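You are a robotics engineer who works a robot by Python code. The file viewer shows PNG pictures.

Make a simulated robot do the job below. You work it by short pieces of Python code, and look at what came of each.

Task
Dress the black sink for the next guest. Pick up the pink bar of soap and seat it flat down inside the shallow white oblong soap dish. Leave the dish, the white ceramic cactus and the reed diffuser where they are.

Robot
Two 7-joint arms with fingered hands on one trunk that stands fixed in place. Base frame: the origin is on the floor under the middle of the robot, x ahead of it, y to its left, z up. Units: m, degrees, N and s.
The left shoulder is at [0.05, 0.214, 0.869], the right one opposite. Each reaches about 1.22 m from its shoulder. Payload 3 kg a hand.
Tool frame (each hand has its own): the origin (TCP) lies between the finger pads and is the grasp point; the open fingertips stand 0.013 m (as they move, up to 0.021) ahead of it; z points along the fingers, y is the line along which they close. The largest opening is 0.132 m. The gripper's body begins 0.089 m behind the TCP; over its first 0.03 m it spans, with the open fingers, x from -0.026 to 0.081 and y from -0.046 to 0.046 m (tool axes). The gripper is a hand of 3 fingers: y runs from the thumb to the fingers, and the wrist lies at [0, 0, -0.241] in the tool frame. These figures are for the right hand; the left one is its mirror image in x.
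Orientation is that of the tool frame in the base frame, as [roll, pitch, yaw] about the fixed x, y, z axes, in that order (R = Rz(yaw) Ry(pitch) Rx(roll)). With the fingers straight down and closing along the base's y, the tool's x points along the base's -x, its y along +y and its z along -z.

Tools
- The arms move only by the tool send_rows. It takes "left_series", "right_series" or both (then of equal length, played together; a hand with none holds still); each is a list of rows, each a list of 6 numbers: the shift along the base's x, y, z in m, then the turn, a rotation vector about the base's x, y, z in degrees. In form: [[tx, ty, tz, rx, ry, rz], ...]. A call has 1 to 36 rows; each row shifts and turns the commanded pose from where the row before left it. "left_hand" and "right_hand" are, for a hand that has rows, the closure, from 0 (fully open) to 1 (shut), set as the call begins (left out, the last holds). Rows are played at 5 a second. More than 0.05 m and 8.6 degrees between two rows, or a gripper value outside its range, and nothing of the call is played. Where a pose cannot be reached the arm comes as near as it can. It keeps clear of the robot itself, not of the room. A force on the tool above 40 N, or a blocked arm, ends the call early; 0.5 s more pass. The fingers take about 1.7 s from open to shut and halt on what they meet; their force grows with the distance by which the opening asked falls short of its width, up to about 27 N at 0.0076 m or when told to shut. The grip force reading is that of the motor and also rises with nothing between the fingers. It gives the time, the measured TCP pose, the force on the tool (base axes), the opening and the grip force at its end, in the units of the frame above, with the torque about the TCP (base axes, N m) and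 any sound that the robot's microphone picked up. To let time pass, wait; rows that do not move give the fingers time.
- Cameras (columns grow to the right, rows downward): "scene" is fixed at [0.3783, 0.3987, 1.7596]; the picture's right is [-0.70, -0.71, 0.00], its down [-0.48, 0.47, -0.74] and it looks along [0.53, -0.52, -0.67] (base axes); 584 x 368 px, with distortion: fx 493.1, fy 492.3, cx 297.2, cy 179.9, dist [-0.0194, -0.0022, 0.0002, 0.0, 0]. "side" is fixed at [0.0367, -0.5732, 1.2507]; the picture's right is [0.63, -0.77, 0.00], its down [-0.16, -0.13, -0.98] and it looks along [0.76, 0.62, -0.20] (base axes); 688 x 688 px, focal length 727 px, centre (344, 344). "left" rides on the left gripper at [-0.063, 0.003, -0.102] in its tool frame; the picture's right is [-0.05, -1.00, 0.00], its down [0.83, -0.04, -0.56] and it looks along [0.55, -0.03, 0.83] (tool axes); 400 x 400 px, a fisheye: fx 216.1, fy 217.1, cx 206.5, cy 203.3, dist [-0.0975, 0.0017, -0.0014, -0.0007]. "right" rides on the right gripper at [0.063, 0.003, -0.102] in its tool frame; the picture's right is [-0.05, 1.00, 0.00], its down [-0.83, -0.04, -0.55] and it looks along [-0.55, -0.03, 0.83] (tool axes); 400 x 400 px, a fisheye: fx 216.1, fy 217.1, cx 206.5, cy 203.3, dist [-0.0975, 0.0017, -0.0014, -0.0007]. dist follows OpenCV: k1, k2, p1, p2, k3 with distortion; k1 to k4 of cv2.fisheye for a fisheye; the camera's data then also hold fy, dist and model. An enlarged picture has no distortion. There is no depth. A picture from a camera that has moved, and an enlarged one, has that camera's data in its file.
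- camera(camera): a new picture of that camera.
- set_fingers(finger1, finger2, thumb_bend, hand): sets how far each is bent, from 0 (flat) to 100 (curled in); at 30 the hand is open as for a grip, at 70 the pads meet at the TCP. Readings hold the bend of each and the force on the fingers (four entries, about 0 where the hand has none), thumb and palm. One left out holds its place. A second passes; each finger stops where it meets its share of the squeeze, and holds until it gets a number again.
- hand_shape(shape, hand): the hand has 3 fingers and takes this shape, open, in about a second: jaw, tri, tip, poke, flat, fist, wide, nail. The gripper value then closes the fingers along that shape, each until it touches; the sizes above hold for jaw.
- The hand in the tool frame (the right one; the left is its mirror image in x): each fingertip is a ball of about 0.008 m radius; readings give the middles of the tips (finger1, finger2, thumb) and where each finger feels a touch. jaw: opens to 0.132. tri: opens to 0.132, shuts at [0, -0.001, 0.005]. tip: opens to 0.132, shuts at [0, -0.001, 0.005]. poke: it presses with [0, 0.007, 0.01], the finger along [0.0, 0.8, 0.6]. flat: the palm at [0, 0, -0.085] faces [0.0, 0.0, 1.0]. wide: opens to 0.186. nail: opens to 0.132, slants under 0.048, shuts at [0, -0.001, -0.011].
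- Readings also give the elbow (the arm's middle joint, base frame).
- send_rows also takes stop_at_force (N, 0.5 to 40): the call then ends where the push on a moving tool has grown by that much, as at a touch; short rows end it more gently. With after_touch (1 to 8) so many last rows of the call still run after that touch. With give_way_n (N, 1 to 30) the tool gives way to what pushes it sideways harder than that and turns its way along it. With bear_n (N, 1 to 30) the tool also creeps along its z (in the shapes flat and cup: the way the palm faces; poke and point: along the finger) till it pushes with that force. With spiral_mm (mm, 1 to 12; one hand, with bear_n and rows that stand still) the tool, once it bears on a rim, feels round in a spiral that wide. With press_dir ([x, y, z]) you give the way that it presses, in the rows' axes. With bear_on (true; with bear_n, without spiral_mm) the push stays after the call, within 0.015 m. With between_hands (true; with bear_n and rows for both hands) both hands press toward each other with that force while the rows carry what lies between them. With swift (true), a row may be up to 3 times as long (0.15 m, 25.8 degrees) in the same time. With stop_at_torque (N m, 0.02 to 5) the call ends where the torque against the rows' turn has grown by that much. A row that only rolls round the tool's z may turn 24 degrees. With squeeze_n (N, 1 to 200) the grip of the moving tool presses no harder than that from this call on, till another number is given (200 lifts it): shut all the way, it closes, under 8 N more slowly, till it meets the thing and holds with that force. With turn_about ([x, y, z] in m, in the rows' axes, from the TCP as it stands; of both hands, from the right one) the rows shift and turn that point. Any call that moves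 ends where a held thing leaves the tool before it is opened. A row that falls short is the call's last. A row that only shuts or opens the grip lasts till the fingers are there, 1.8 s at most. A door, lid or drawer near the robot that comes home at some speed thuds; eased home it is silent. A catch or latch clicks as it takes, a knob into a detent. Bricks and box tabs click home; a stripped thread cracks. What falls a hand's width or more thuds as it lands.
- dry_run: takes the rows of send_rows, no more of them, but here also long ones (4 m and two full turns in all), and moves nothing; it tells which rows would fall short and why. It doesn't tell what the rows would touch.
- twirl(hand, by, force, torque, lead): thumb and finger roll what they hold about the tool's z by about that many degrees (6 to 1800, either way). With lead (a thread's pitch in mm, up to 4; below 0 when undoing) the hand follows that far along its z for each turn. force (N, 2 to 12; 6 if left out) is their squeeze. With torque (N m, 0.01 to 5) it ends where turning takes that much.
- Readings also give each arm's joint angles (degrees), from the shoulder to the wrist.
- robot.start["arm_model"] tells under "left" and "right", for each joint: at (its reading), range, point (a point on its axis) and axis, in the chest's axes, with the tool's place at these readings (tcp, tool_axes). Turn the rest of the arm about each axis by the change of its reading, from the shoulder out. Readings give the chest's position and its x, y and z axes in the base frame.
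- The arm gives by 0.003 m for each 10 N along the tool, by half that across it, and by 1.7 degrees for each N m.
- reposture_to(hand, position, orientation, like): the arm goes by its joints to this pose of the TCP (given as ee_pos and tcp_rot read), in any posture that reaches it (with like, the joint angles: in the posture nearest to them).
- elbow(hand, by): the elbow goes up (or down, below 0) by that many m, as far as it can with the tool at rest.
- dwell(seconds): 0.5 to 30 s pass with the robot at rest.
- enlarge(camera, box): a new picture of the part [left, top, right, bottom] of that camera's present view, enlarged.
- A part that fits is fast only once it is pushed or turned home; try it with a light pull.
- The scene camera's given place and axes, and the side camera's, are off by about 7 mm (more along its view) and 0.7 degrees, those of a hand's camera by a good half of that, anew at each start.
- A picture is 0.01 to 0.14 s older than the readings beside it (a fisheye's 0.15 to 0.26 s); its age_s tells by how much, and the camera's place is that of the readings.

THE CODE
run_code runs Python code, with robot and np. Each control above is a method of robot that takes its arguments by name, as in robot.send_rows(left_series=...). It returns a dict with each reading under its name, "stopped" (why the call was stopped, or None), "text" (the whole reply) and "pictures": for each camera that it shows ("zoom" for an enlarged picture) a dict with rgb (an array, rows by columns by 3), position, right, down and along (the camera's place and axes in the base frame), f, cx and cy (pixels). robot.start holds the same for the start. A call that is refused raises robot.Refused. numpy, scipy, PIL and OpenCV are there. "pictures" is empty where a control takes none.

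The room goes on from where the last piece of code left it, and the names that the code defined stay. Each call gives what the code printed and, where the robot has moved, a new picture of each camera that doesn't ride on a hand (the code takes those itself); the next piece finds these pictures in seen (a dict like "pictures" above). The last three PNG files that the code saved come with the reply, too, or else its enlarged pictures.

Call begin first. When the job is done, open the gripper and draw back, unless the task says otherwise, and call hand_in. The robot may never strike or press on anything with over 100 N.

Request:
begin()

```text
The code runs in /workdir/runs/start0.
time: 0.0
left_ee_pos: [0.4874, 0.2177, 1.1433]
left_tcp_rot: [-180.0, 0.0, 175.8]
left_ft_force: [0.0, -0.2, 0.2]
left_moment: [0.0, 0.02, 0.0]
left_gripper_width: 0.1317
left_grasp_force: 0.1
left_shape: jaw
left_bend: [30.0, 30.0, 30.0]
left_finger forces: [0.1, 0.0, 0.0, 0.0, 0.0, 0.1]
left_fingertips: [[-0.0118, 0.073, 0.0052], [0.0114, 0.0744, 0.0036], [0.0002, -0.0746, 0.0043]]
left_joint angles: [-0.8, 2.0, 0.9, 20.4, -1.8, 30.8, 86.4]
left_elbow: [0.2432, 0.219, 1.4784]
right_ee_pos: [0.4534, -0.2788, 1.1842]
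right_tcp_rot: [-180.0, 0.0, 175.8]
right_ft_force: [0.3, -0.5, -0.8]
right_moment: [-0.02, 0.03, -0.01]
right_gripper_width: 0.1318
right_grasp_force: 0.1
right_shape: jaw
right_bend: [30.0, 30.0, 30.0]
right_finger forces: [0.0, 0.0, 0.0, 0.0, 0.0, 0.0]
right_fingertips: [[0.0127, 0.0735, 0.0048], [-0.0113, 0.0743, 0.005], [0.0004, -0.0753, 0.0042]]
right_joint angles: [3.2, 0.8, 3.7, 19.4, -7.4, 33.3, -90.5]
right_elbow: [0.2029, -0.2568, 1.4952]
chest position: [-0.0009, -0.0005, 0.9531]
chest axes: [[1.0, 0.0, 0.0], [0.0, 1.0, 0.0], [0.0, 0.0, 1.0]]
at 0 s; pictures: scene, side
```

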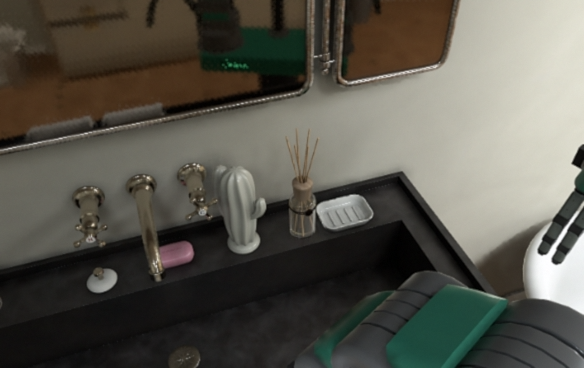

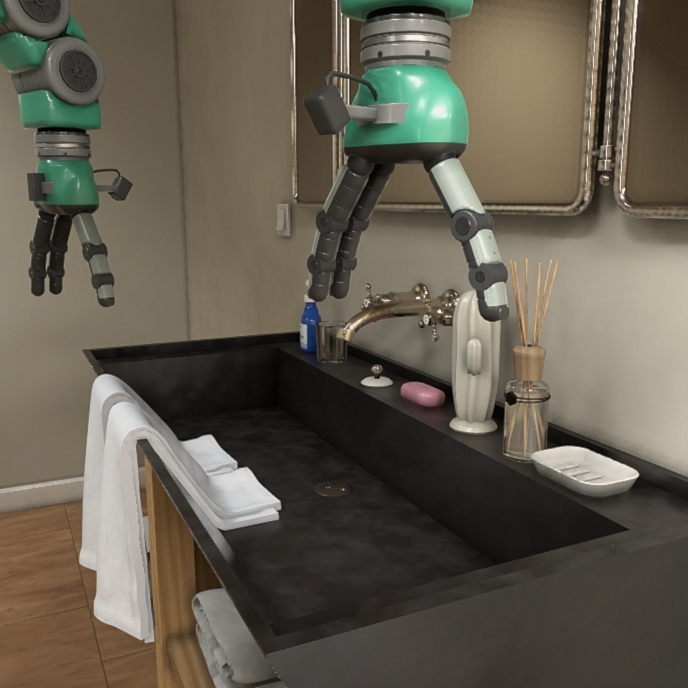

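```python
import numpy as np, cv2
from PIL import Image
print(robot.start.keys())
for k,v in robot.start['pictures'].items():
    print(k,{a:b for a,b in v.items() if a!='rgb'})
print(robot.start['arm_model'])
z1=robot.enlarge(camera='scene',box=[110,150,270,310])
z2=robot.enlarge(camera='side',box=[330,270,510,450])
for z in (z1,z2):
    print(z['text']); print({a:b for a,b in z['pictures']['zoom'].items() if a!='rgb'}, z['pictures']['zoom']['rgb'].shape)
```

```text
dict_keys(['stopped', 'text', 'time', 'left_ee_pos', 'left_tcp_rot', 'left_ft_force', 'left_moment', 'left_gripper_width', 'left_grasp_force', 'left_shape', 'left_bend', 'left_finger forces', 'left_fingertips', 'left_joint angles', 'left_elbow', 'right_ee_pos', 'right_tcp_rot', 'right_ft_force', 'right_moment', 'right_gripper_width', 'right_grasp_force', 'right_shape', 'right_bend', 'right_finger forces', 'right_fingertips', 'right_joint angles', 'right_elbow', 'chest position', 'chest axes', 'pictures', 'arm_model'])
scene {'position': array([0.3783, 0.3987, 1.7596]), 'right': array([-0.6992, -0.7149,  0.    ]), 'down': array([-0.4807,  0.4702, -0.7401]), 'along': array([ 0.5291, -0.5175, -0.6725]), 'f': 493.1, 'cx': 297.2, 'cy': 179.9, 'fy': 492.3, 'dist': array([-0.0194, -0.0022,  0.0002,  0.    ,  0.    ]), 'model': 'radial', 'age_s': 0.086}
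right {'position': array([ 0.3917, -0.2713,  1.2865]), 'right': array([0.125 , 0.9921, 0.0014]), 'down': array([ 0.8256, -0.1047,  0.5545]), 'along': array([ 0.5503, -0.0682, -0.8322]), 'f': 216.1, 'cx': 206.5, 'cy': 203.3, 'fy': 217.1, 'dist': array([-0.0975,  0.0017, -0.0014, -0.0007]), 'model': 'fisheye', 'age_s': 0.168}
left {'position': array([0.55  , 0.2154, 1.2469]), 'right': array([-2.180e-02, -9.998e-01,  7.000e-04]), 'down': array([-0.8313,  0.0186,  0.5556]), 'along': array([-0.5554,  0.0114, -0.8315]), 'f': 216.1, 'cx': 206.5, 'cy': 203.3, 'fy': 217.1, 'dist': array([-0.0975,  0.0017, -0.0014, -0.0007]), 'model': 'fisheye', 'age_s': 0.222}
side {'position': array([ 0.0367, -0.5732,  1.2507]), 'right': array([ 0.6347, -0.7727,  0.    ]), 'down': array([-0.1565, -0.1286, -0.9793]), 'along': array([ 0.7567,  0.6216, -0.2026]), 'f': 727.2, 'cx': 344.0, 'cy': 344.0, 'age_s': 0.092}
{'left': {'at': [-0.83, 2.0, 0.92, 20.37, -1.84, 30.85, 86.35], 'range': [[-141.0, 141.0], [-24.0, 37.0], [-36.0, 36.0], [-17.0, 37.0], [-164.0, 164.0], [-39.0, 39.0], [-172.0, 172.0]], 'point': [[0.05, 0.2137, -0.085], [0.0579, 0.2136, 0.1513], [0.0738, 0.2146, 0.302], [0.2404, 0.2199, 0.5265], [0.3161, 0.2192, 0.5298], [0.487, 0.2176, 0.4317], [0.487, 0.2176, 0.3717]], 'axis': [[0.0, 0.0, 1.0], [0.0436, 2.9997, 0.0], [-1.9888, 0.0289, 0.2092], [0.0446, 3.9977, -0.128], [-0.999, 0.0097, -0.0441], [0.0292, 2.9999, 0.0002], [0.0001, -0.0001, 1.0]], 'slides': [False, False, False, False, False, False, False], 'tcp': [0.487, 0.2176, 0.1904], 'tool_axes': [[-0.9973, 0.0733, 0.0001], [0.0733, 0.9973, 0.0001], [-0.0001, 0.0001, -1.0]]}, 'right': {'at': [3.16, 0.83, 3.65, 19.38, -7.4, 33.31, -90.5], 'range': [[-141.0, 141.0], [-24.0, 37.0], [-36.0, 36.0], [-17.0, 37.0], [-164.0, 164.0], [-39.0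, 39.0], [-172.0, 172.0]], 'point': [[0.05, -0.2138, -0.085], [0.0533, -0.2139, 0.1515], [0.0596, -0.2191, 0.3027], [0.205, -0.2585, 0.5409], [0.2793, -0.2647, 0.5539], [0.4543, -0.2793, 0.4718], [0.4543, -0.2793, 0.4118]], 'axis': [[0.0, 0.0, -1.0], [0.1654, 2.9954, 0.0], [1.9951, -0.1102, -0.0867], [0.2408, 3.9603, 0.508], [0.9817, -0.0818, 0.1722], [0.249, 2.9896, 0.0002], [-0.0003, 0.0001, -1.0]], 'slides': [False, False, False, False, False, False, False], 'tcp': [0.4542, -0.2792, 0.2304], 'tool_axes': [[-0.9972, 0.0742, 0.0003], [0.0742, 0.9972, 0.0001], [-0.0003, 0.0001, -1.0]]}}
2.31 times; it has an f, cx and cy of its own
{'position': array([0.3783, 0.3987, 1.7596]), 'right': array([-0.6992, -0.7149,  0.    ]), 'down': array([-0.4807,  0.4702, -0.7401]), 'along': array([ 0.5291, -0.5175, -0.6725]), 'f': 1140.6, 'cx': 540.8, 'cy': 69.4, 'age_s': 0.086} (372, 584, 3)
3.82 times; it has an f, cx and cy of its own
{'position': array([ 0.0367, -0.5732,  1.2507]), 'right': array([ 0.6347, -0.7727,  0.    ]), 'down': array([-0.1565, -0.1286, -0.9793]), 'along': array([ 0.7567,  0.6216, -0.2026]), 'f': 2779.4, 'cx': 53.5, 'cy': 282.8, 'age_s': 0.092} (688, 688, 3)
at 0 s; pictures: 002_zoom.png, 003_zoom.png
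```

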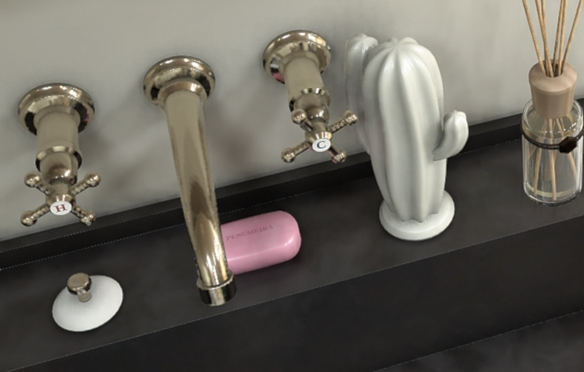

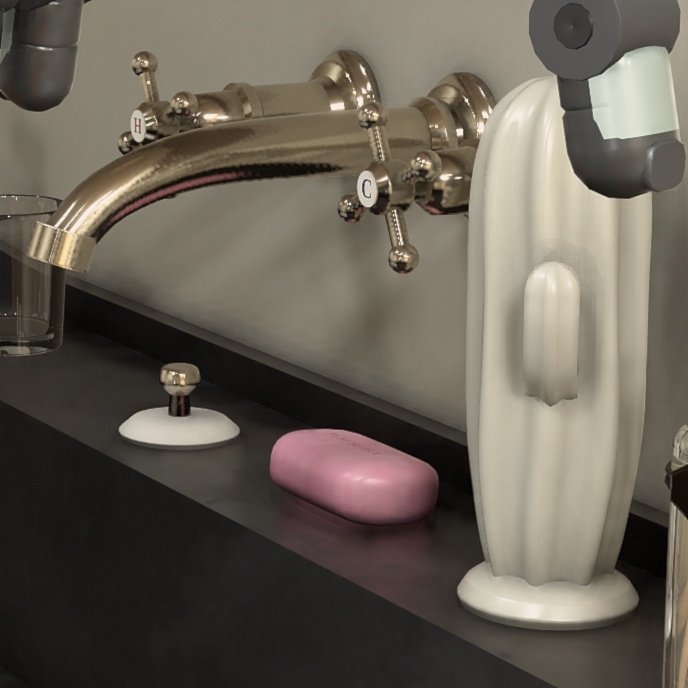

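```python
def ray(p,u,v):
    f=p['f']; fy=p.get('fy',f)
    K=np.array([[f,0,p['cx']],[0,fy,p['cy']],[0,0,1.]])
    pt=np.array([[[u,v]]],float)
    m=p.get('model')
    if m=='fisheye':
        x,y=cv2.fisheye.undistortPoints(pt,K,np.array(p['dist'],float))[0,0]
    elif m=='radial':
        x,y=cv2.undistortPoints(pt,K,np.array(p['dist'],float))[0,0]
    else:
        x,y=(u-p['cx'])/f,(v-p['cy'])/fy
    d=x*np.array(p['right'])+y*np.array(p['down'])+np.array(p['along'])
    return np.array(p['position']),d/np.linalg.norm(d)
def tri(*obs):
    A=np.zeros((3,3));b=np.zeros(3);R=[]
    for p,u,v in obs:
        o,d=ray(p,u,v);M=np.eye(3)-np.outer(d,d);A+=M;b+=M@o;R.append((o,M))
    X=np.linalg.solve(A,b)
    return X.round(4),[round(float(np.linalg.norm(M@(X-o))),4) for o,M in R]
def onz(p,u,v,z):
    o,d=ray(p,u,v); return (o+d*(z-o[2])/d[2]).round(4)
def proj(p,X):
    X=np.atleast_2d(np.array(X,float))-p['position']
    c=np.stack([X@p['right'],X@p['down'],X@p['along']],1)
    f=p['f']; fy=p.get('fy',f)
    K=np.array([[f,0,p['cx']],[0,fy,p['cy']],[0,0,1.]])
    m=p.get('model')
    if m=='fisheye':
        return cv2.fisheye.projectPoints(c[None],np.zeros(3),np.zeros(3),K,np.array(p['dist'],float))[0][0]
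    return cv2.projectPoints(c,np.zeros(3),np.zeros(3),K,np.array(p['dist'],float) if m=='radial' else None)[0][:,0]
A=z1['pictures']['zoom'];B=z2['pictures']['zoom']
for n,a,b in [('soap top',(250,233),(354,445)),('C',(321,145),(367,189)),('H',(60,208),(137,124)),('plug knob',(78,281),(180,374)),('spout end',(218,293),(60,255)),('cactus top',(400,42),(555,80)),('cactus base',(416,215),(548,595)),('cactus arm',(458,114),(552,265))]:
    print(n,tri((A,*a),(B,*b)))
z3=robot.enlarge(camera='scene',box=[270,120,420,250])
z4=robot.enlarge(camera='side',box=[480,360,660,540])
C=z3['pictures']['zoom'];D=z4['pictures']['zoom']
```

```text
soap top (array([1.0743, 0.1054, 0.9168]), [0.0046, 0.0046])
C (array([1.0021, 0.0537, 1.0516]), [0.0034, 0.0034])
H (array([1.0956, 0.248 , 1.0498]), [0.004, 0.004])
plug knob (array([1.1356, 0.2503, 0.9171]), [0.0039, 0.0039])
spout end (array([0.9637, 0.1905, 1.0111]), [0.0058, 0.0058])
cactus top (array([ 1.    , -0.0378,  1.1087]), [0.0014, 0.0014])
cactus base (array([ 1.0009, -0.0362,  0.8914]), [0.0065, 0.0065])
cactus arm (array([ 0.955 , -0.0614,  1.0418]), [0.0025, 0.0025])
at 0 s; pictures: 004_zoom.png, 005_zoom.png
```

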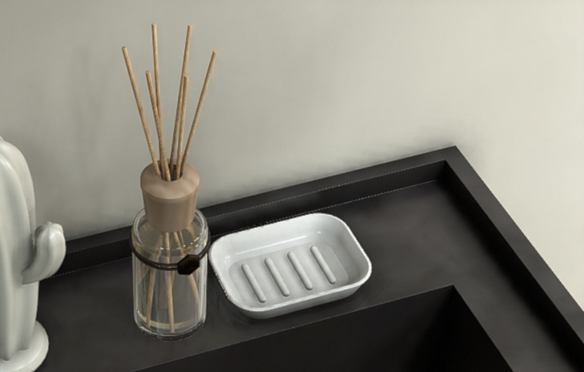

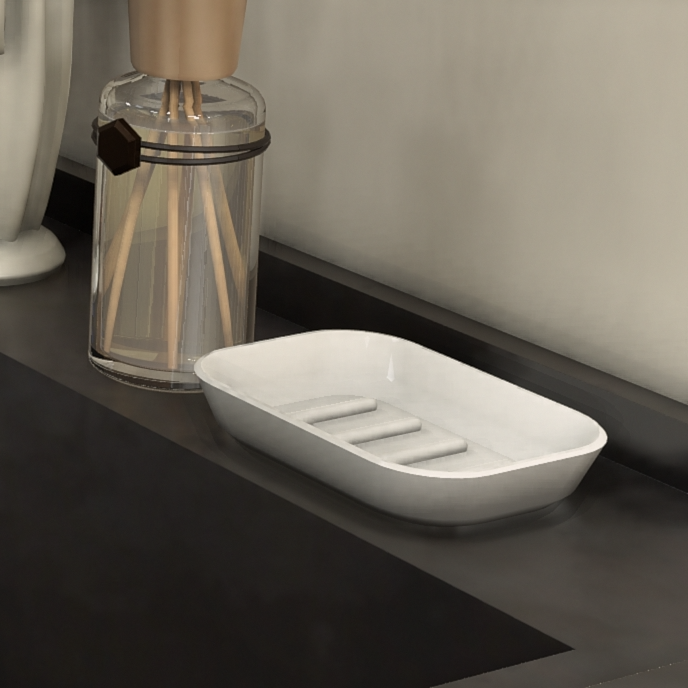

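```python
for n,a,b in [('basin corner',(453,286),(574,649)),('rib1 back',(247,267),(376,404)),('rib2 back',(269,260),(421,423)),('rib3 back',(291,254),(466,444)),('hex',(189,264),(117,147)),('bottle base',(170,318),(172,365))]:
    print(n,tri((C,*a),(D,*b)))
for c in ('left','right'):
    p=robot.camera(camera=c)['pictures'][c]
    Image.fromarray(p['rgb']).resize((800,800),Image.LANCZOS).save(c+'.png')
```

```text
basin corner (array([ 0.7852, -0.3497,  0.8959]), [0.0045, 0.0045])
rib1 back (array([ 0.9184, -0.2387,  0.9009]), [0.0048, 0.0048])
rib2 back (array([ 0.9104, -0.2576,  0.9014]), [0.0046, 0.0046])
rib3 back (array([ 0.9018, -0.276 ,  0.9015]), [0.0044, 0.0044])
hex (array([ 0.9007, -0.1488,  0.9803]), [0.0031, 0.0031])
bottle base (array([ 0.9298, -0.158 ,  0.8919]), [0.0058, 0.0058])
at 0 s; pictures: left.png, right.png
```

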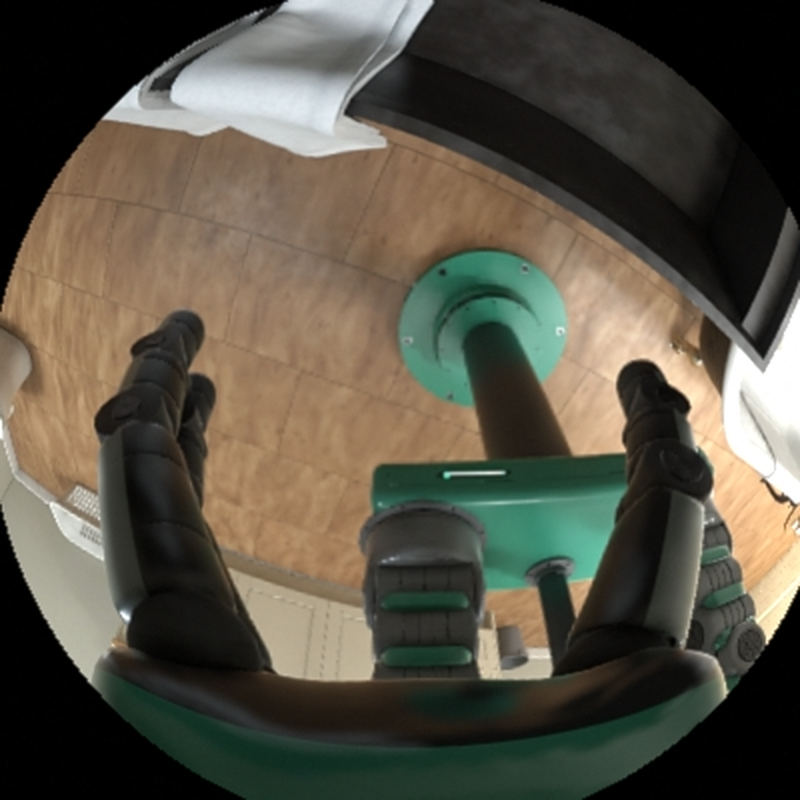

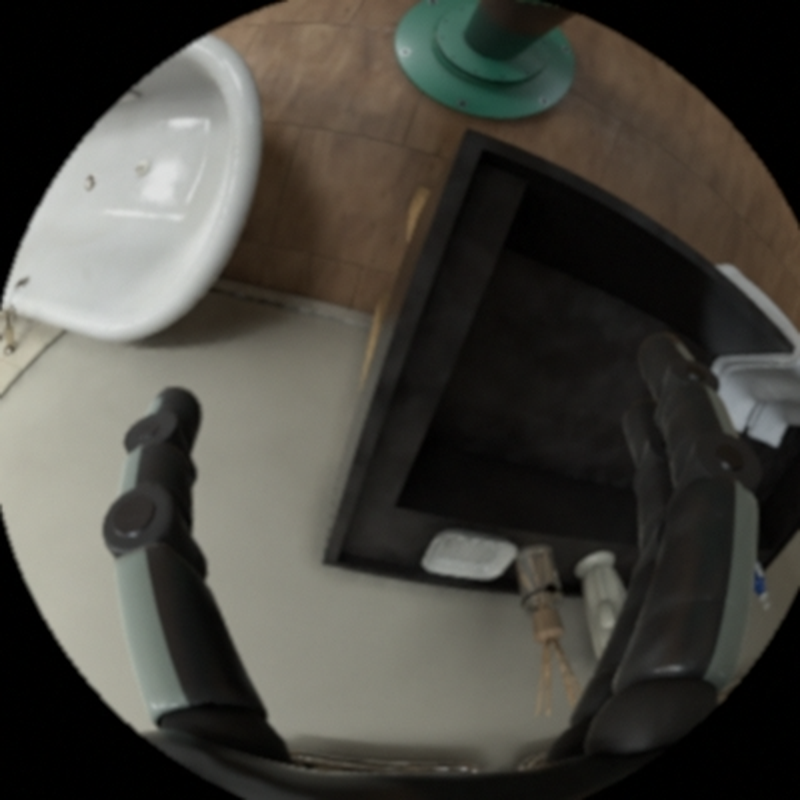

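```python
z5=robot.enlarge(camera='scene',box=[135,225,215,285]);E=z5['pictures']['zoom']
z6=robot.enlarge(camera='side',box=[365,335,480,450]);F=z6['pictures']['zoom']
z7=robot.enlarge(camera='scene',box=[305,180,385,240]);G=z7['pictures']['zoom']
S0=robot.start['pictures']['scene'];S1=robot.start['pictures']['side']
# ledge front edge / back rim on z=0.893
print([onz(A,*q,0.893) for q in [(60,372),(300,300),(584,215)]])
print([onz(C,*q,0.896) for q in [(150,370),(453,286)]])
print([onz(B,*q,0.893) for q in [(0,402),(520,688)]])
```

```text
[array([1.0728, 0.3075, 0.893 ]), array([0.9892, 0.1125, 0.893 ]), array([ 0.8769, -0.1488,  0.893 ])]
[array([ 0.894, -0.1  ,  0.896]), array([ 0.7815, -0.3444,  0.896 ])]
[array([1.1156, 0.3495, 0.893 ]), array([ 0.9071, -0.0831,  0.893 ])]
at 0 s; pictures: 008_zoom.png, 009_zoom.png, 010_zoom.png
```

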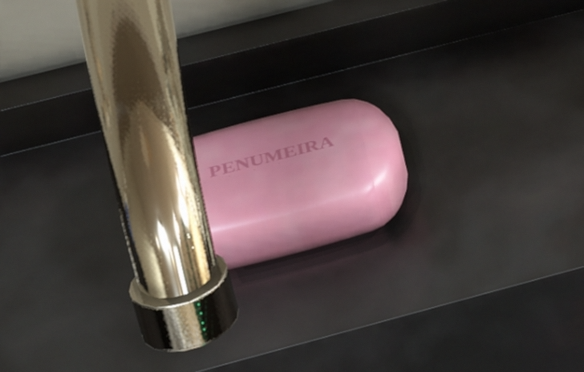

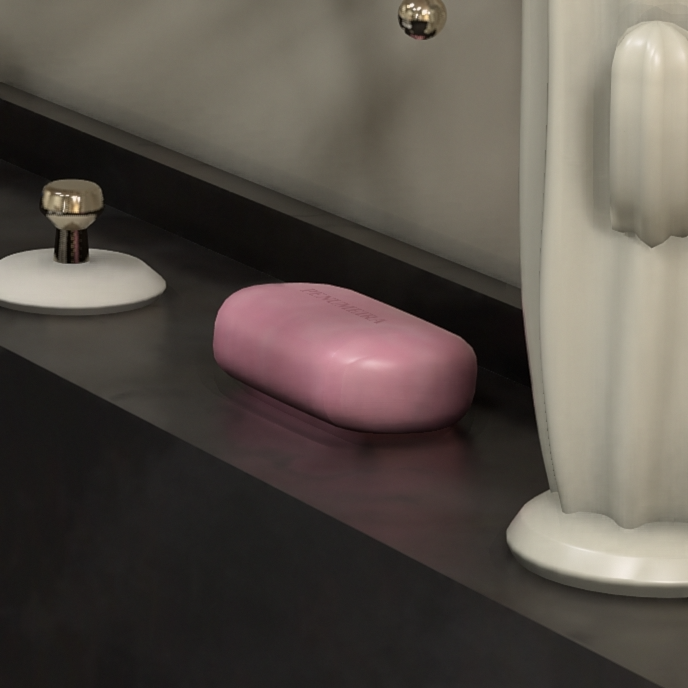

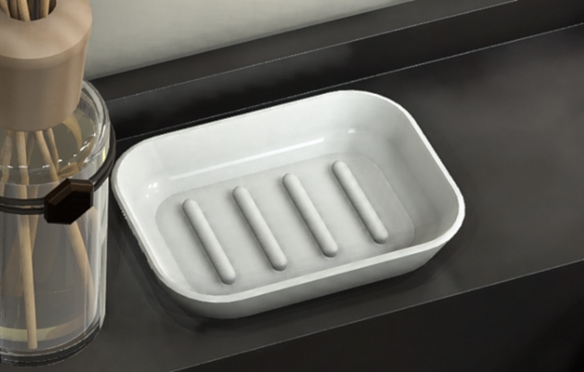

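```python
th=np.radians(25.0)
W=np.array([np.sin(th),np.cos(th),0]);N=np.array([np.cos(th),-np.sin(th),0]);Z=np.array([0,0,1.])
def sn(X): X=np.array(X,float); return np.array([X@N,X@W,X[2]]).round(4)   # (n,s,z)
def bs(n,s,z): return n*N+s*W+z*Z
for n,a,b in [('P',(213,171),(307,291)),('A',(330,143),(380,322))]:
    X,e=tri((E,*a),(F,*b));print(n,X,sn(X),e)
print('text dir',sn(onz(E,213,171,.917)),sn(onz(E,330,143,.917)))
print('sil scene',[sn(onz(E,*q,.905)) for q in [(196,135),(340,100),(408,185),(228,266),(370,232)]])
print('sil side',[sn(onz(F,*q,.905)) for q in [(213,340),(477,375)]])
print('rim',[sn(onz(G,*q,.918)) for q in [(165,133),(320,93),(400,107),(460,192),(420,248),(240,297),(160,280),(113,190)]])
print('ribs',[sn(onz(G,*q,.901)) for q in [(189,204),(229,277),(339,166),(382,237)]])
print('rim side',[sn(onz(D,*q,.918)) for q in [(195,368),(240,345),(345,331),(410,342),(585,418),(606,438),(560,460),(440,477),(385,463),(220,388)]])
for sh in ('tip','tri','nail','jaw'):
    r=robot.hand_shape(shape=sh,hand='right'); print(sh,r['right_fingertips'],r['right_bend'],r['right_gripper_width'])
    r=robot.send_rows(right_series=[[0]*6]*2,right_hand=0.4); print('  .4',r['right_fingertips'],r['right_bend'],r['right_gripper_width'])
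    r=robot.send_rows(right_series=[[0]*6]*2,right_hand=0.0)
```

```text
P [1.083  0.1242 0.9171] [0.929  0.5703 0.9171] [0.0043, 0.0043]
A [1.0646 0.087  0.9176] [0.9281 0.5288 0.9176] [0.0046, 0.0046]
text dir [0.9237 0.5712 0.917 ] [0.9227 0.5299 0.917 ]
sil scene [array([0.9533, 0.5754, 0.905 ]), array([0.9525, 0.5232, 0.905 ]), array([0.9047, 0.5069, 0.905 ]), array([0.8897, 0.5729, 0.905 ]), array([0.8882, 0.5235, 0.905 ])]
sil side [array([0.9067, 0.5803, 0.905 ]), array([0.9565, 0.5143, 0.905 ])]
rim [array([0.9528, 0.1775, 0.918 ]), array([0.9534, 0.1111, 0.918 ]), array([0.9356, 0.0845, 0.918 ]), array([0.8855, 0.0826, 0.918 ]), array([0.8639, 0.1097, 0.918 ]), array([0.8635, 0.1832, 0.918 ]), array([0.8813, 0.208 , 0.918 ]), array([0.9307, 0.2078, 0.918 ])]
ribs [array([0.929 , 0.1762, 0.901 ]), array([0.8883, 0.1763, 0.901 ]), array([0.9286, 0.1126, 0.901 ]), array([0.888 , 0.1126, 0.901 ])]
rim side [array([0.8787, 0.1955, 0.918 ]), array([0.9077, 0.2065, 0.918 ]), array([0.9505, 0.2018, 0.918 ]), array([0.9629, 0.1834, 0.918 ]), array([0.9621, 0.105 , 0.918 ]), array([0.9547, 0.0897, 0.918 ]), array([0.9276, 0.0827, 0.918 ]), array([0.8842, 0.0886, 0.918 ]), array([0.877 , 0.1043, 0.918 ]), array([0.8739, 0.177 , 0.918 ])]
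tip [[0.0127, 0.0735, 0.0048], [-0.0113, 0.0743, 0.005], [0.0004, -0.0753, 0.0042]] [30.0, 30.0, 30.0] 0.1318
  .4 [[0.012, 0.047, 0.0061], [-0.0119, 0.0466, 0.0057], [0.0005, -0.0495, 0.0042]] [47.0, 47.0, 46.0] 0.0784
tri [[0.0115, 0.0746, 0.0046], [-0.0127, 0.0734, 0.0053], [0.0003, -0.0744, 0.0037]] [30.0, 30.0, 28.0] 0.1316
  .4 [[0.012, 0.0469, 0.0052], [-0.012, 0.0478, 0.0052], [0.0002, -0.048, 0.0041]] [46.0, 46.0, 47.0] 0.0779
nail [[0.0114, 0.074, 0.0062], [-0.0116, 0.0743, 0.0061], [-0.0004, -0.0751, 0.0039]] [30.0, 30.0, 30.0] 0.1322
  .4 [[0.0124, 0.0471, 0.0057], [-0.0121, 0.0463, 0.005], [0.0, -0.0492, 0.0038]] [46.0, 46.0, 46.0] 0.0782
jaw [[0.0116, 0.074, 0.0051], [-0.012, 0.0741, 0.0046], [0.0002, -0.0746, 0.0039]] [30.0, 30.0, 30.0] 0.1317
  .4 [[0.0124, 0.0471, 0.0044], [-0.0124, 0.047, 0.005], [0.0002, -0.0486, 0.004]] [46.0, 46.0, 46.0] 0.0784
at 16 s; pictures: scene, side
```

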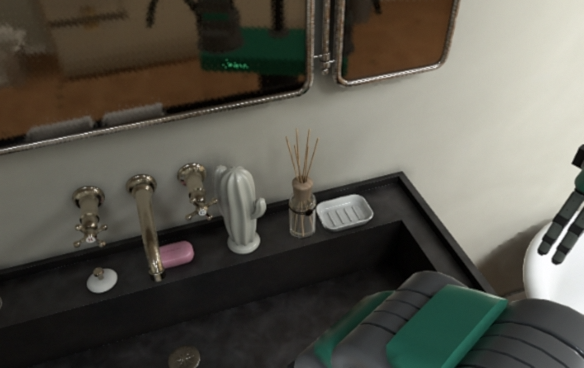

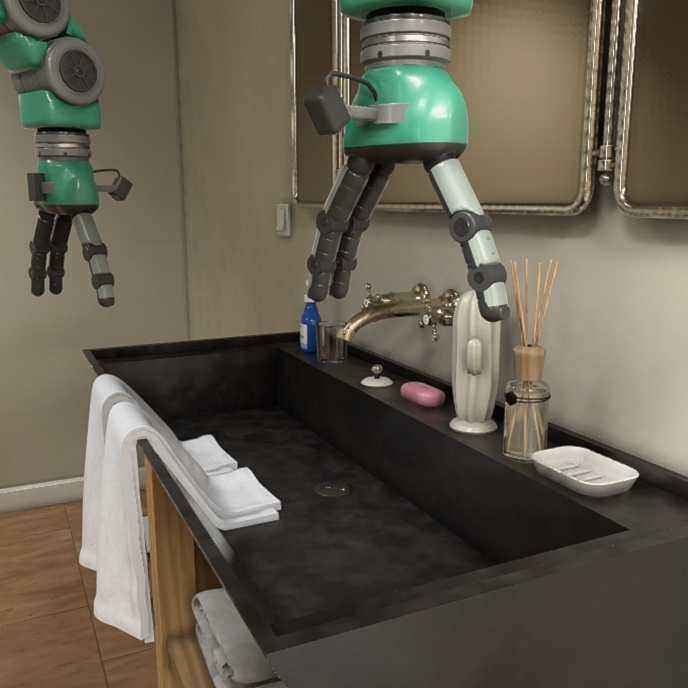

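```python
from scipy.spatial.transform import Rotation as Ro
def Rof(al,ps,roll=0):
    al,ps=np.radians(al),np.radians(ps)
    h=np.cos(ps)*N+np.sin(ps)*W; z=np.cos(al)*h-np.sin(al)*Z; y=-np.sin(ps)*N+np.cos(ps)*W
    return np.stack([np.cross(y,z),y,z],1)@Ro.from_euler('z',roll,degrees=True).as_matrix()
last=r
def pose(h='right'): return np.array(last[h+'_ee_pos']),Ro.from_euler('xyz',last[h+'_tcp_rot'],degrees=True).as_matrix()
def rows_to(p,R=None,h='right',step=0.025,ang=5,frm=None):
    p0,R0=frm if frm else pose(h)
    d=np.array(p)-p0; rv=np.zeros(3) if R is None else Ro.from_matrix(R@R0.T).as_rotvec(degrees=True)
    k=int(max(1,np.ceil(np.linalg.norm(d)/step),np.ceil(np.linalg.norm(rv)/ang)))
    return [list(map(float,np.r_[d/k,rv/k]))]*k
def show(h='right'):
    p,R=pose(h); print('stop',last['stopped'],'t',last['time'],'nsz',sn(p),'rot',last[h+'_tcp_rot'],'F',last[h+'_ft_force'],'w',last[h+'_gripper_width'],'g',last[h+'_grasp_force'],'ff',last[h+'_finger forces'],'q',last[h+'_joint angles'],'elb',last[h+'_elbow'])
def go(p,R=None,h='right',step=0.025,ang=5,**kw):
    global last
    rows=rows_to(p,R,h,step,ang)
    for i in range(0,len(rows),36):
        last=robot.send_rows(**{h+'_series':rows[i:i+36]},**kw)
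        if last['stopped']: break
    show(h); return last
def snap(c='right',name=None,sc=2):
    p=robot.camera(camera=c)['pictures'][c]
    im=Image.fromarray(p['rgb']); im.resize((im.width*sc,im.height*sc),Image.LANCZOS).save((name or c)+'.png'); return p
go([0.44,0.40,1.12],None,'left')
r1=rows_to(bs(0.66,0.25,1.08),Rof(45,15))
print(robot.dry_run(right_series=r1)['text'])
r2=rows_to(bs(0.926,0.549,0.91),Rof(35,18),frm=(bs(0.66,0.25,1.08),Rof(45,15)),step=0.045)
print(robot.dry_run(right_series=r1+r2)['text'])
```

```text
stop None t 18.1 nsz [0.23   0.5487 1.1224] rot [-179.9, 0.0, 175.9] F [0.0, 0.6, -0.5] w 0.1317 g 0.0 ff [0.1, 0.0, 0.0, 0.1, 0.1, 0.0] q [14.9, 1.4, 8.2, 21.5, -16.1, 29.9, 69.7] elb [0.2074, 0.3329, 1.4694]
every row is in reach
right fingertips at the last pose, as now bent (base frame): [[0.714, 0.021, 1.068], [0.73, 0.018, 1.085], [0.694, -0.127, 1.078]]
right hand would fall short: row 24, 25 (row 24: the arm can't take that pose from this posture; short by 0.025 m and 1.0 degrees; no clear posture reaches the last pose from here; it does with the tool turned by [9.0, -23.0, 17.0] degrees about the base axes)
right fingertips at the last pose, as now bent (base frame): [[1.079, 0.18, 0.897], [1.093, 0.178, 0.917], [1.066, 0.031, 0.908]]
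at 18 s; pictures: scene, side
```

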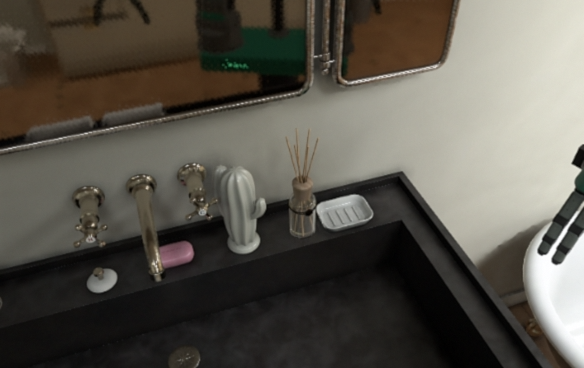

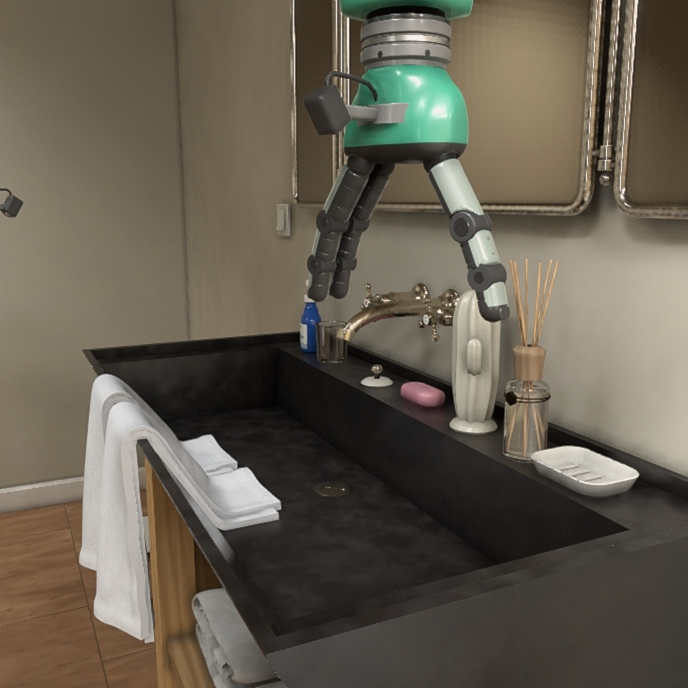

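```python
def dry(h,poses,step=0.08,ang=14):
    frm=pose(h);rows=[]
    for p,R in poses:
        rows+=rows_to(p,R,h,step,ang,frm);frm=(p,R)
    t=robot.dry_run(**{h+'_series':rows})['text']
    return t.split('\n')[0]
for al,ps in [(15,0),(20,10),(25,15),(30,25),(35,25),(35,35)]:
    print('R',al,ps,dry('right',[(bs(0.66,0.35,1.05),Rof(al,ps)),(bs(0.926,0.549,0.91),Rof(al,ps))]))
for roll in (0,179):
  for al,ps in [(15,0),(25,15),(35,18),(40,25)]:
    print('L',roll,al,ps,dry('left',[(bs(0.66,0.5,1.05),Rof(al,ps,roll)),(bs(0.926,0.549,0.91),Rof(al,ps,roll))]))
    print('   dish',dry('left',[(bs(0.66,0.4,1.05),Rof(al,0,roll)),(bs(0.914,0.145,0.92),Rof(al,0,roll))]))
```

```text
R 15 0 right hand would fall short: row 10, 11 (row 10: the arm can't take that pose from this posture; short by 0.014 m and 0.0 degrees; no clear posture reaches the last pose from here; it does with the tool turned by [7.0, -3.0, 29.0] degrees about the base axes)
R 20 10 right hand would fall short: row 11 (row 11: the arm can't take that pose from this posture; short by 0.051 m and 0.0 degrees; no clear posture reaches the last pose from here; it does with the tool turned by [10.0, -3.0, 28.0] degrees about the base axes)
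R 25 15 right hand would fall short: row 11 (row 11: the arm can't take that pose from this posture; short by 0.044 m and 0.0 degrees; no clear posture reaches the last pose from here; it does with the tool turned by [3.0, -11.0, 10.0] degrees about the base axes)
R 30 25 right hand would fall short: row 11 (row 11: the arm can't take that pose from this posture; short by 0.033 m and 0.0 degrees; no clear posture reaches the last pose from here; it does with the tool turned by [5.0, -11.0, 9.0] degrees about the base axes)
R 35 25 right hand would fall short: row 11 (row 11: the arm can't take that pose from this posture; short by 0.048 m and 0.0 degrees; no clear posture reaches the last pose from here; it does with the tool turned by [6.0, -11.0, 9.0] degrees about the base axes)
R 35 35 right hand would fall short: row 11 (row 11: the arm can't take that pose from this posture; short by 0.035 m and 0.0 degrees; no clear posture reaches the last pose from here; it does with the tool turned by [8.0, -9.0, 9.0] degrees about the base axes)
L 0 15 0 every row is in reach
   dish every row is in reach
L 0 25 15 every row is in reach
   dish every row is in reach
L 0 35 18 every row is in reach
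   dish every row is in reach
L 0 40 25 every row is in reach
   dish every row is in reach
L 179 15 0 every row is in reach
   dish every row is in reach
L 179 25 15 left hand would fall short: row 17 (row 17: joint 7 at its end (1 is at the shoulder); short by 0.028 m and 0.0 degrees; another posture of the arm reaches the last pose)
   dish every row is in reach
L 179 35 18 left hand would fall short: row 16, 17 (row 16: joint 5 at its end (1 is at the shoulder); short by 0.037 m and 0.0 degrees; another posture of the arm reaches the last pose)
   dish every row is in reach
L 179 40 25 every row is in reach
   dish left hand would fall short: row 12, 13, 14, 15, 16, 17 (row 12: joint 7 at its end (1 is at the shoulder); short by 0.04 m and 14.0 degrees; another posture of the arm reaches the last pose)
at 18 s; pictures: scene, side
```

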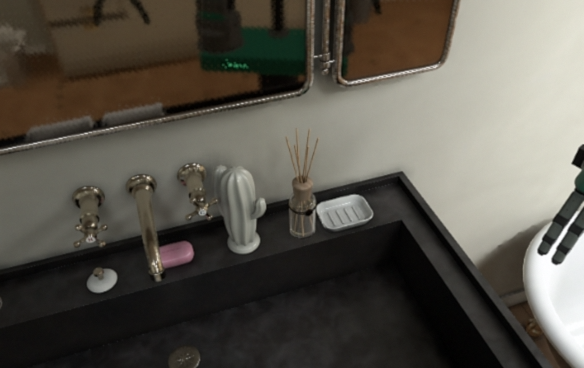

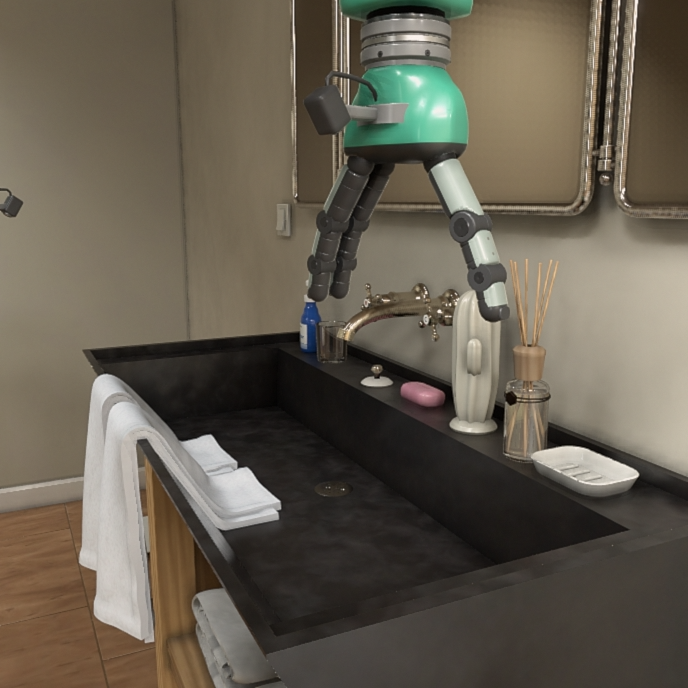

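```python
for mid in (-90,):
  for al,ps in [(20,10),(25,15),(35,18),(40,25)]:
    print('L',mid,al,ps,dry('left',[(bs(0.45,0.5,1.12),Rof(70,20,mid)),(bs(0.66,0.5,1.05),Rof(al,ps,180)),(bs(0.926,0.549,0.91),Rof(al,ps,180))],0.1,20))
    print('   dish',dry('left',[(bs(0.45,0.5,1.12),Rof(70,20,mid)),(bs(0.66,0.4,1.05),Rof(al,ps,180)),(bs(0.914,0.145,0.92),Rof(al+10,0,180))],0.1,20))
for n,a,b in [('C low ball',(338,157),(403,258)),('C left ball',(289,156),(351,208)),('C top ball',(300,117),(372,114)),('C right ball',(349,118),(426,165)),('spout end',(217,292),(61,248)),('C rose',(297,54),(460,110)),('spout rose',(179,82),(342,84))]:
    X,e=tri((A,*a),(B,*b));print(n,sn(X),e)
z8=robot.enlarge(camera='side',box=[240,0,580,340]);H=z8['pictures']['zoom']
p,R=pose('right')
im=H['rgb'].copy()
for t in last['right_fingertips']:
    u,v=proj(H,p+R@np.array(t))[0]; cv2.circle(im,(int(u),int(v)),4,(255,0,0),-1)
for zz in (-0.089,-0.12,-0.15,-0.18,-0.21):
    q=proj(H,[p+R@np.array([0.04*np.cos(a),0.04*np.sin(a),zz]) for a in np.linspace(0,6.283,40)])
    cv2.polylines(im,[q.astype(np.int32)],True,(255,255,0),1)
Image.fromarray(im).save('h.png')
```

```text
L -90 20 10 every row is in reach
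   dish every row is in reach
L -90 25 15 left hand would fall short: row 14 (row 14: joint 7 at its end (1 is at the shoulder); short by 0.027 m and 0.0 degrees; another posture of the arm reaches the last pose)
   dish every row is in reach
L -90 35 18 left hand would fall short: row 8, 9, 10, 11, 12, 13, 14 (row 8: joint 7 at its end (1 is at the shoulder); short by 0.02 m and 8.0 degrees; another posture of the arm reaches the last pose)
   dish left hand would fall short: row 8, 9, 10, 11, 12, 13, 14 (row 8: joint 7 at its end (1 is at the shoulder); short by 0.026 m and 9.0 degrees; another posture of the arm reaches the last pose)
L -90 40 25 left hand would fall short: row 8, 9, 10, 11, 12, 13, 14 (row 8: joint 7 at its end (1 is at the shoulder); short by 0.043 m and 19.0 degrees; another posture of the arm reaches the last pose)
   dish left hand would fall short: row 8, 9, 10, 11, 12, 13, 14 (row 8: joint 7 at its end (1 is at the shoulder); short by 0.051 m and 20.0 degrees; another posture of the arm reaches the last pose)
C low ball [0.8949 0.4588 1.0235] [0.0041, 0.0041]
C left ball [0.8951 0.5001 1.0383] [0.0035, 0.0035]
C top ball [0.8948 0.4844 1.081 ] [0.0035, 0.0035]
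C right ball [0.8959 0.4438 1.0653] [0.0033, 0.0033]
spout end [0.7929 0.5802 1.0137] [0.0065, 0.0065]
C rose [0.9451 0.4773 1.0903] [0.01, 0.01]
spout rose [0.9475 0.5787 1.088 ] [0.0086, 0.0086]
at 18 s; pictures: scene, side, h.png
```

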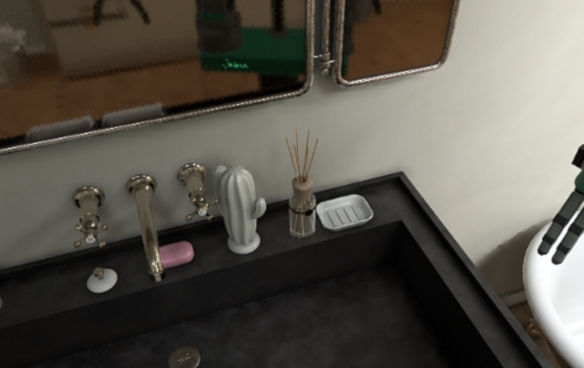

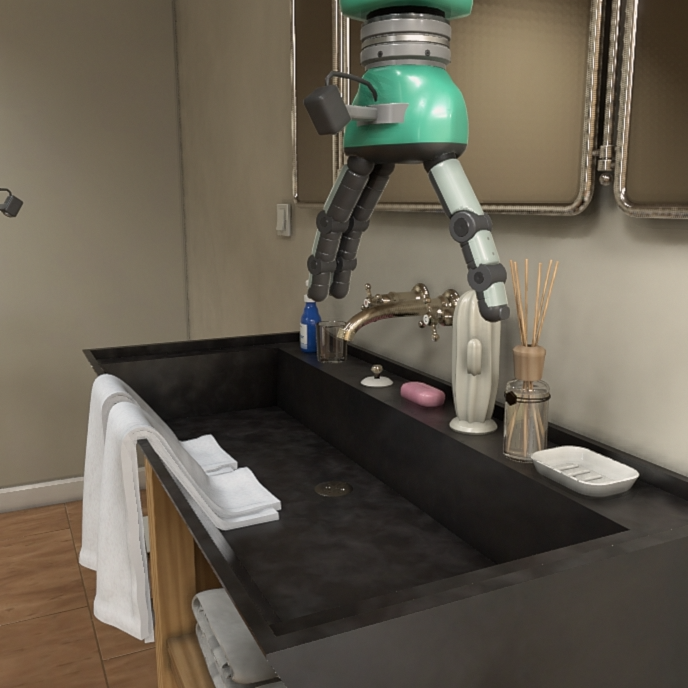

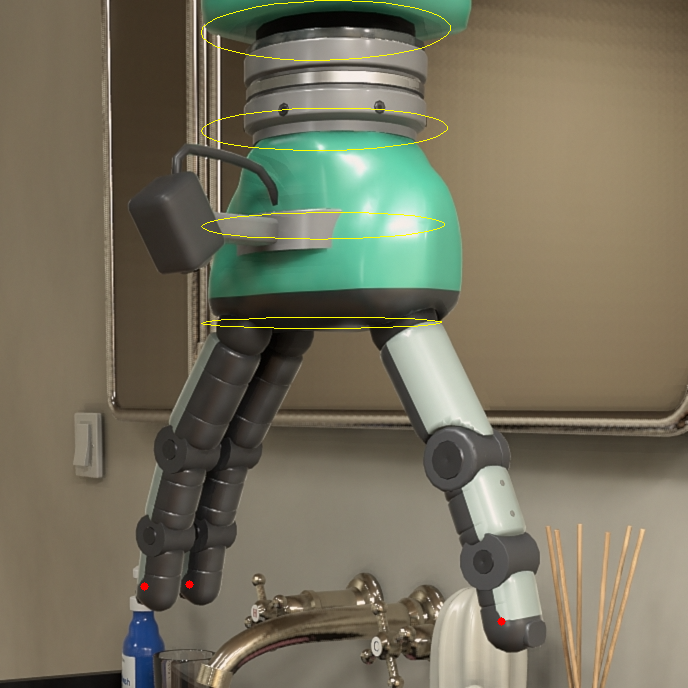

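```python
def dry2(h,poses,step=0.1,ang=20):
    frm=pose(h);rows=[];idx=[]
    for p,R in poses:
        rows+=rows_to(p,R,h,step,ang,frm);frm=(p,R);idx.append(len(rows))
    t=robot.dry_run(**{h+'_series':rows})['text']
    return str(idx)+' '+t.split('\n')[0]
for mid in (-90,90):
 for al,ps in [(40,15),(45,15),(45,20),(50,20)]:
    R=Rof(al,ps,180); T=bs(0.926,0.549,0.912)
    print(mid,al,ps,dry2('left',[(bs(0.40,0.5,1.12),Rof(80,20,mid)),(bs(0.55,0.45,1.08),Rof(70,ps,180)),(bs(0.74,0.47,0.98),R),(T,R),(bs(0.76,0.47,0.96),R),(bs(0.76,0.145,0.98),Rof(55,0,180)),(bs(0.914,0.145,0.92),Rof(55,0,180))],0.12,24))
print(last['left_joint angles'])
```

```text
-90 40 15 [4, 8, 10, 12, 14, 17, 19] left hand would fall short: row 6, 7, 8, 9, 10, 11, 12, 13, 14, 15, 16, 17, 18, 19 (row 6: joint 3, 7 at its end (1 is at the shoulder); short by 0.025 m and 12.0 degrees; another posture of the arm reaches the last pose)
-90 45 15 [4, 8, 10, 12, 14, 17, 19] left hand would fall short: row 6, 7, 8, 9, 10, 11, 12, 13, 14, 15, 16, 17, 18, 19 (row 6: joint 3, 7 at its end (1 is at the shoulder); short by 0.025 m and 12.0 degrees; another posture of the arm reaches the last pose)
-90 45 20 [4, 8, 10, 12, 14, 17, 19] left hand would fall short: row 6, 7, 8, 9, 10, 11, 12, 13, 14, 15, 16, 17, 18, 19 (row 6: joint 3, 7 at its end (1 is at the shoulder); short by 0.027 m and 15.0 degrees; another posture of the arm reaches the last pose)
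-90 50 20 [4, 8, 10, 12, 14, 17, 19] left hand would fall short: row 6, 7, 8, 9, 10, 11, 12, 13, 14, 15, 16, 17, 18, 19 (row 6: joint 3, 7 at its end (1 is at the shoulder); short by 0.027 m and 15.0 degrees; another posture of the arm reaches the last pose)
90 40 15 [4, 8, 10, 12, 14, 17, 19] every row is in reach
90 45 15 [4, 8, 10, 12, 14, 17, 19] left hand would fall short: row 12 (row 12: the arm can't take that pose from this posture; short by 0.022 m and 0.0 degrees; another posture of the arm reaches the last pose)
90 45 20 [4, 8, 10, 12, 14, 17, 19] left hand would fall short: row 12 (row 12: the arm can't take that pose from this posture; short by 0.021 m and 0.0 degrees; another posture of the arm reaches the last pose)
90 50 20 [4, 8, 10, 12, 14, 17, 19] left hand would fall short: row 12 (row 12: the arm can't take that pose from this posture; short by 0.044 m and 0.0 degrees; another posture of the arm reaches the last pose)
[14.9, 1.4, 8.2, 21.5, -16.1, 29.9, 69.7]
at 18 s; pictures: scene, side
```

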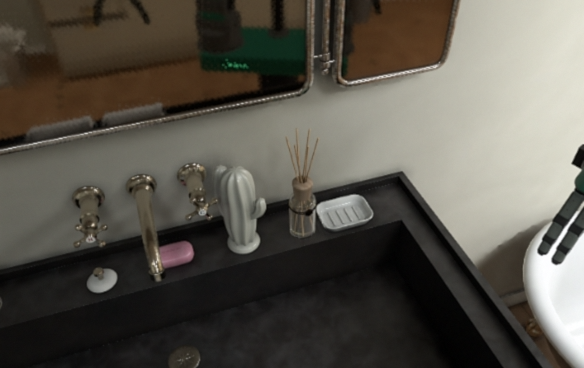

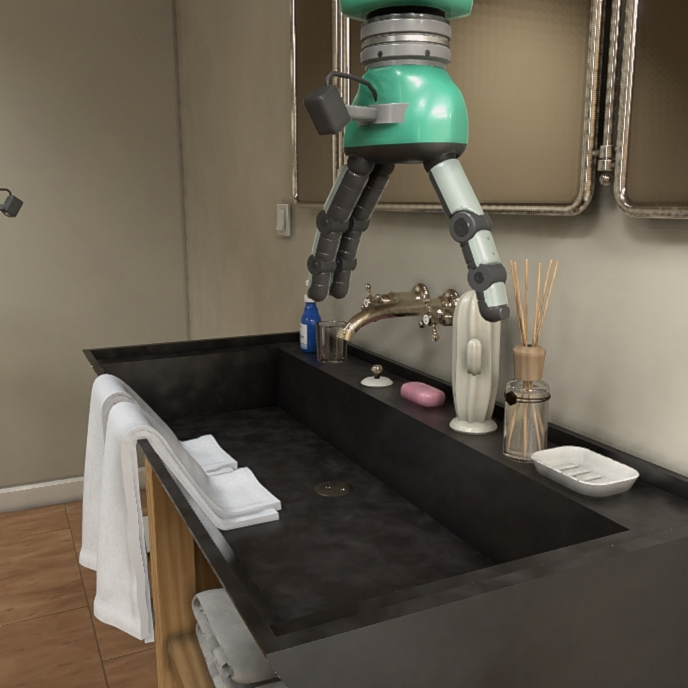

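```python
from scipy.optimize import least_squares
AM=robot.start['arm_model'];CH=np.array(robot.start['chest position'])
def fk(q,h='left'):
    m=AM[h];R=np.eye(3);t=np.zeros(3);pts=[]
    for i in range(7):
        P=np.array(m['point'][i]);a=np.array(m['axis'][i])
        pts.append(R@P+t+CH)
        Ri=Ro.from_rotvec(a*np.radians(q[i]-m['at'][i])).as_matrix()
        t=t+R@(P-Ri@P);R=R@Ri
    return R@np.array(m['tcp'])+t+CH,R@np.array(m['tool_axes']).T,np.array(pts)
print(fk(last['left_joint angles'])[0],last['left_ee_pos'])
def ik(p,R,q0,h='left'):
    rg=np.array(AM[h]['range']);sc=np.array([1,3,2,4,1,3,1])
    def f(q):
        a,b,_=fk(q,h);return np.r_[(a-p)*100,Ro.from_matrix(b@R.T).as_rotvec()*30,(q-q0)*sc*0.0005]
    s=least_squares(f,np.clip(q0,rg[:,0]+.1,rg[:,1]-.1),bounds=(rg[:,0],rg[:,1]));return s.x.round(1),np.linalg.norm(s.fun[:6]).round(3)
for al,ps in [(30,15),(35,15),(40,15),(45,20)]:
    q,e=ik(bs(0.926,0.549,0.912),Rof(al,ps,180),np.array([0,15,0,10,0,10,-90.]));print(al,ps,q,e,fk(q)[2].round(2).tolist())
print(fk([0,0,0,0,0,0,0])[2].round(3))
# hand model (left; camera at -x)
def hand_pts():
    P=[]
    for zz,rx,ry in [(-0.089,.022,.042),(-0.1,.026,.046),(-0.11,.026,.046),(-0.12,.027,.045),(-0.13,.028,.042),(-0.14,.029,.036),(-0.15,.03,.03),(-0.165,.03,.03),(-0.18,.03,.03),(-0.185,.046,.046),(-0.2,.046,.046),(-0.22,.05,.05),(-0.24,.055,.055),(-0.27,.055,.055)]:
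        e=0.6 if zz>-0.135 else 1
        for a in np.linspace(0,2*np.pi,48,endpoint=False):
            c,s=np.cos(a),np.sin(a);P.append([rx*np.sign(c)*abs(c)**e,ry*np.sign(s)*abs(s)**e,zz])
    return np.array(P)
HP=hand_pts()
sp=[(0.79,.58,1.008),(0.795,.58,1.018),(0.805,.58,1.028),(0.82,.58,1.038),(0.84,.58,1.046),(0.87,.58,1.051),(0.9,.58,1.053),(0.95,.58,1.053)]
OB=[(bs(*q),0.014,'spout') for q in sp]+[(bs(0.895,.459,1.0235),.007,'Clow'),(bs(0.895,.5,1.038),.007,'Cleft'),(bs(0.89,.472,1.052),.013,'C')]+[(bs(.922,.39,z),.04,'cactus') for z in np.arange(.9,1.09,.02)]
def clear(p,R):
    X=p+HP@R.T;d={}
    for c,r_,n in OB: d[n]=min(d.get(n,9),round(float(np.linalg.norm(X-c,axis=1).min()-r_),3))
    return d
for al in (25,30,35,40,45):
    for ps in (10,15,20,25):
        print(al,ps,clear(bs(0.926,0.549,0.914),Rof(al,ps,180)))
```

```text
[0.43547264 0.39100511 1.12712844] [0.4404, 0.4001, 1.1224]
30 15 [ -5.6  25.6   0.7  -0.9   5.4  13.8 -96.8] 12.792 [[0.05, 0.21, 0.87], [0.06, 0.21, 1.1], [0.2, 0.2, 1.14], [0.47, 0.18, 1.06], [0.54, 0.17, 1.08], [0.73, 0.15, 1.03], [0.78, 0.14, 1.0]]
35 15 [ -5.7  25.3   0.6  -0.9   4.6  15.2 -96.2] 13.472 [[0.05, 0.21, 0.87], [0.06, 0.21, 1.1], [0.2, 0.2, 1.14], [0.47, 0.18, 1.06], [0.54, 0.17, 1.09], [0.73, 0.15, 1.04], [0.78, 0.14, 1.01]]
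40 15 [ -5.8  25.    0.6  -0.9   3.9  16.6 -95.7] 14.281 [[0.05, 0.21, 0.87], [0.06, 0.21, 1.1], [0.2, 0.2, 1.14], [0.47, 0.18, 1.07], [0.54, 0.17, 1.09], [0.73, 0.15, 1.05], [0.78, 0.14, 1.02]]
45 20 [ -6.5  24.7   0.1  -0.9  -0.9  17.9 -88.8] 15.169 [[0.05, 0.21, 0.87], [0.06, 0.21, 1.1], [0.2, 0.2, 1.15], [0.47, 0.17, 1.08], [0.54, 0.16, 1.1], [0.73, 0.14, 1.06], [0.78, 0.14, 1.02]]
[[0.049 0.213 0.868]
 [0.057 0.213 1.104]
 [0.057 0.214 1.256]
 [0.199 0.214 1.497]
 [0.199 0.214 1.573]
 [0.305 0.215 1.739]
 [0.305 0.215 1.799]]
25 10 {'spout': 0.019, 'Clow': 0.068, 'Cleft': 0.067, 'C': 0.076, 'cactus': 0.083}
25 15 {'spout': 0.023, 'Clow': 0.063, 'Cleft': 0.064, 'C': 0.072, 'cactus': 0.075}
25 20 {'spout': 0.03, 'Clow': 0.057, 'Cleft': 0.062, 'C': 0.068, 'cactus': 0.066}
25 25 {'spout': 0.038, 'Clow': 0.052, 'Cleft': 0.06, 'C': 0.064, 'cactus': 0.058}
30 10 {'spout': 0.014, 'Clow': 0.061, 'Cleft': 0.058, 'C': 0.068, 'cactus': 0.081}
30 15 {'spout': 0.021, 'Clow': 0.055, 'Cleft': 0.056, 'C': 0.063, 'cactus': 0.073}
30 20 {'spout': 0.027, 'Clow': 0.05, 'Cleft': 0.053, 'C': 0.058, 'cactus': 0.066}
30 25 {'spout': 0.034, 'Clow': 0.044, 'Cleft': 0.052, 'C': 0.054, 'cactus': 0.058}
35 10 {'spout': 0.011, 'Clow': 0.055, 'Cleft': 0.05, 'C': 0.058, 'cactus': 0.079}
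35 15 {'spout': 0.019, 'Clow': 0.049, 'Cleft': 0.047, 'C': 0.053, 'cactus': 0.072}
35 20 {'spout': 0.025, 'Clow': 0.043, 'Cleft': 0.044, 'C': 0.048, 'cactus': 0.064}
35 25 {'spout': 0.032, 'Clow': 0.036, 'Cleft': 0.042, 'C': 0.043, 'cactus': 0.057}
40 10 {'spout': 0.01, 'Clow': 0.048, 'Cleft': 0.041, 'C': 0.049, 'cactus': 0.077}
40 15 {'spout': 0.019, 'Clow': 0.042, 'Cleft': 0.038, 'C': 0.044, 'cactus': 0.07}
40 20 {'spout': 0.024, 'Clow': 0.036, 'Cleft': 0.034, 'C': 0.039, 'cactus': 0.063}
40 25 {'spout': 0.03, 'Clow': 0.029, 'Cleft': 0.031, 'C': 0.034, 'cactus': 0.057}
45 10 {'spout': 0.008, 'Clow': 0.042, 'Cleft': 0.031, 'C': 0.041, 'cactus': 0.075}
45 15 {'spout': 0.016, 'Clow': 0.036, 'Cleft': 0.027, 'C': 0.035, 'cactus': 0.069}
45 20 {'spout': 0.02, 'Clow': 0.03, 'Cleft': 0.024, 'C': 0.03, 'cactus': 0.063}
45 25 {'spout': 0.025, 'Clow': 0.023, 'Cleft': 0.021, 'C': 0.025, 'cactus': 0.057}
at 18 s; pictures: none, as the robot has not moved
```

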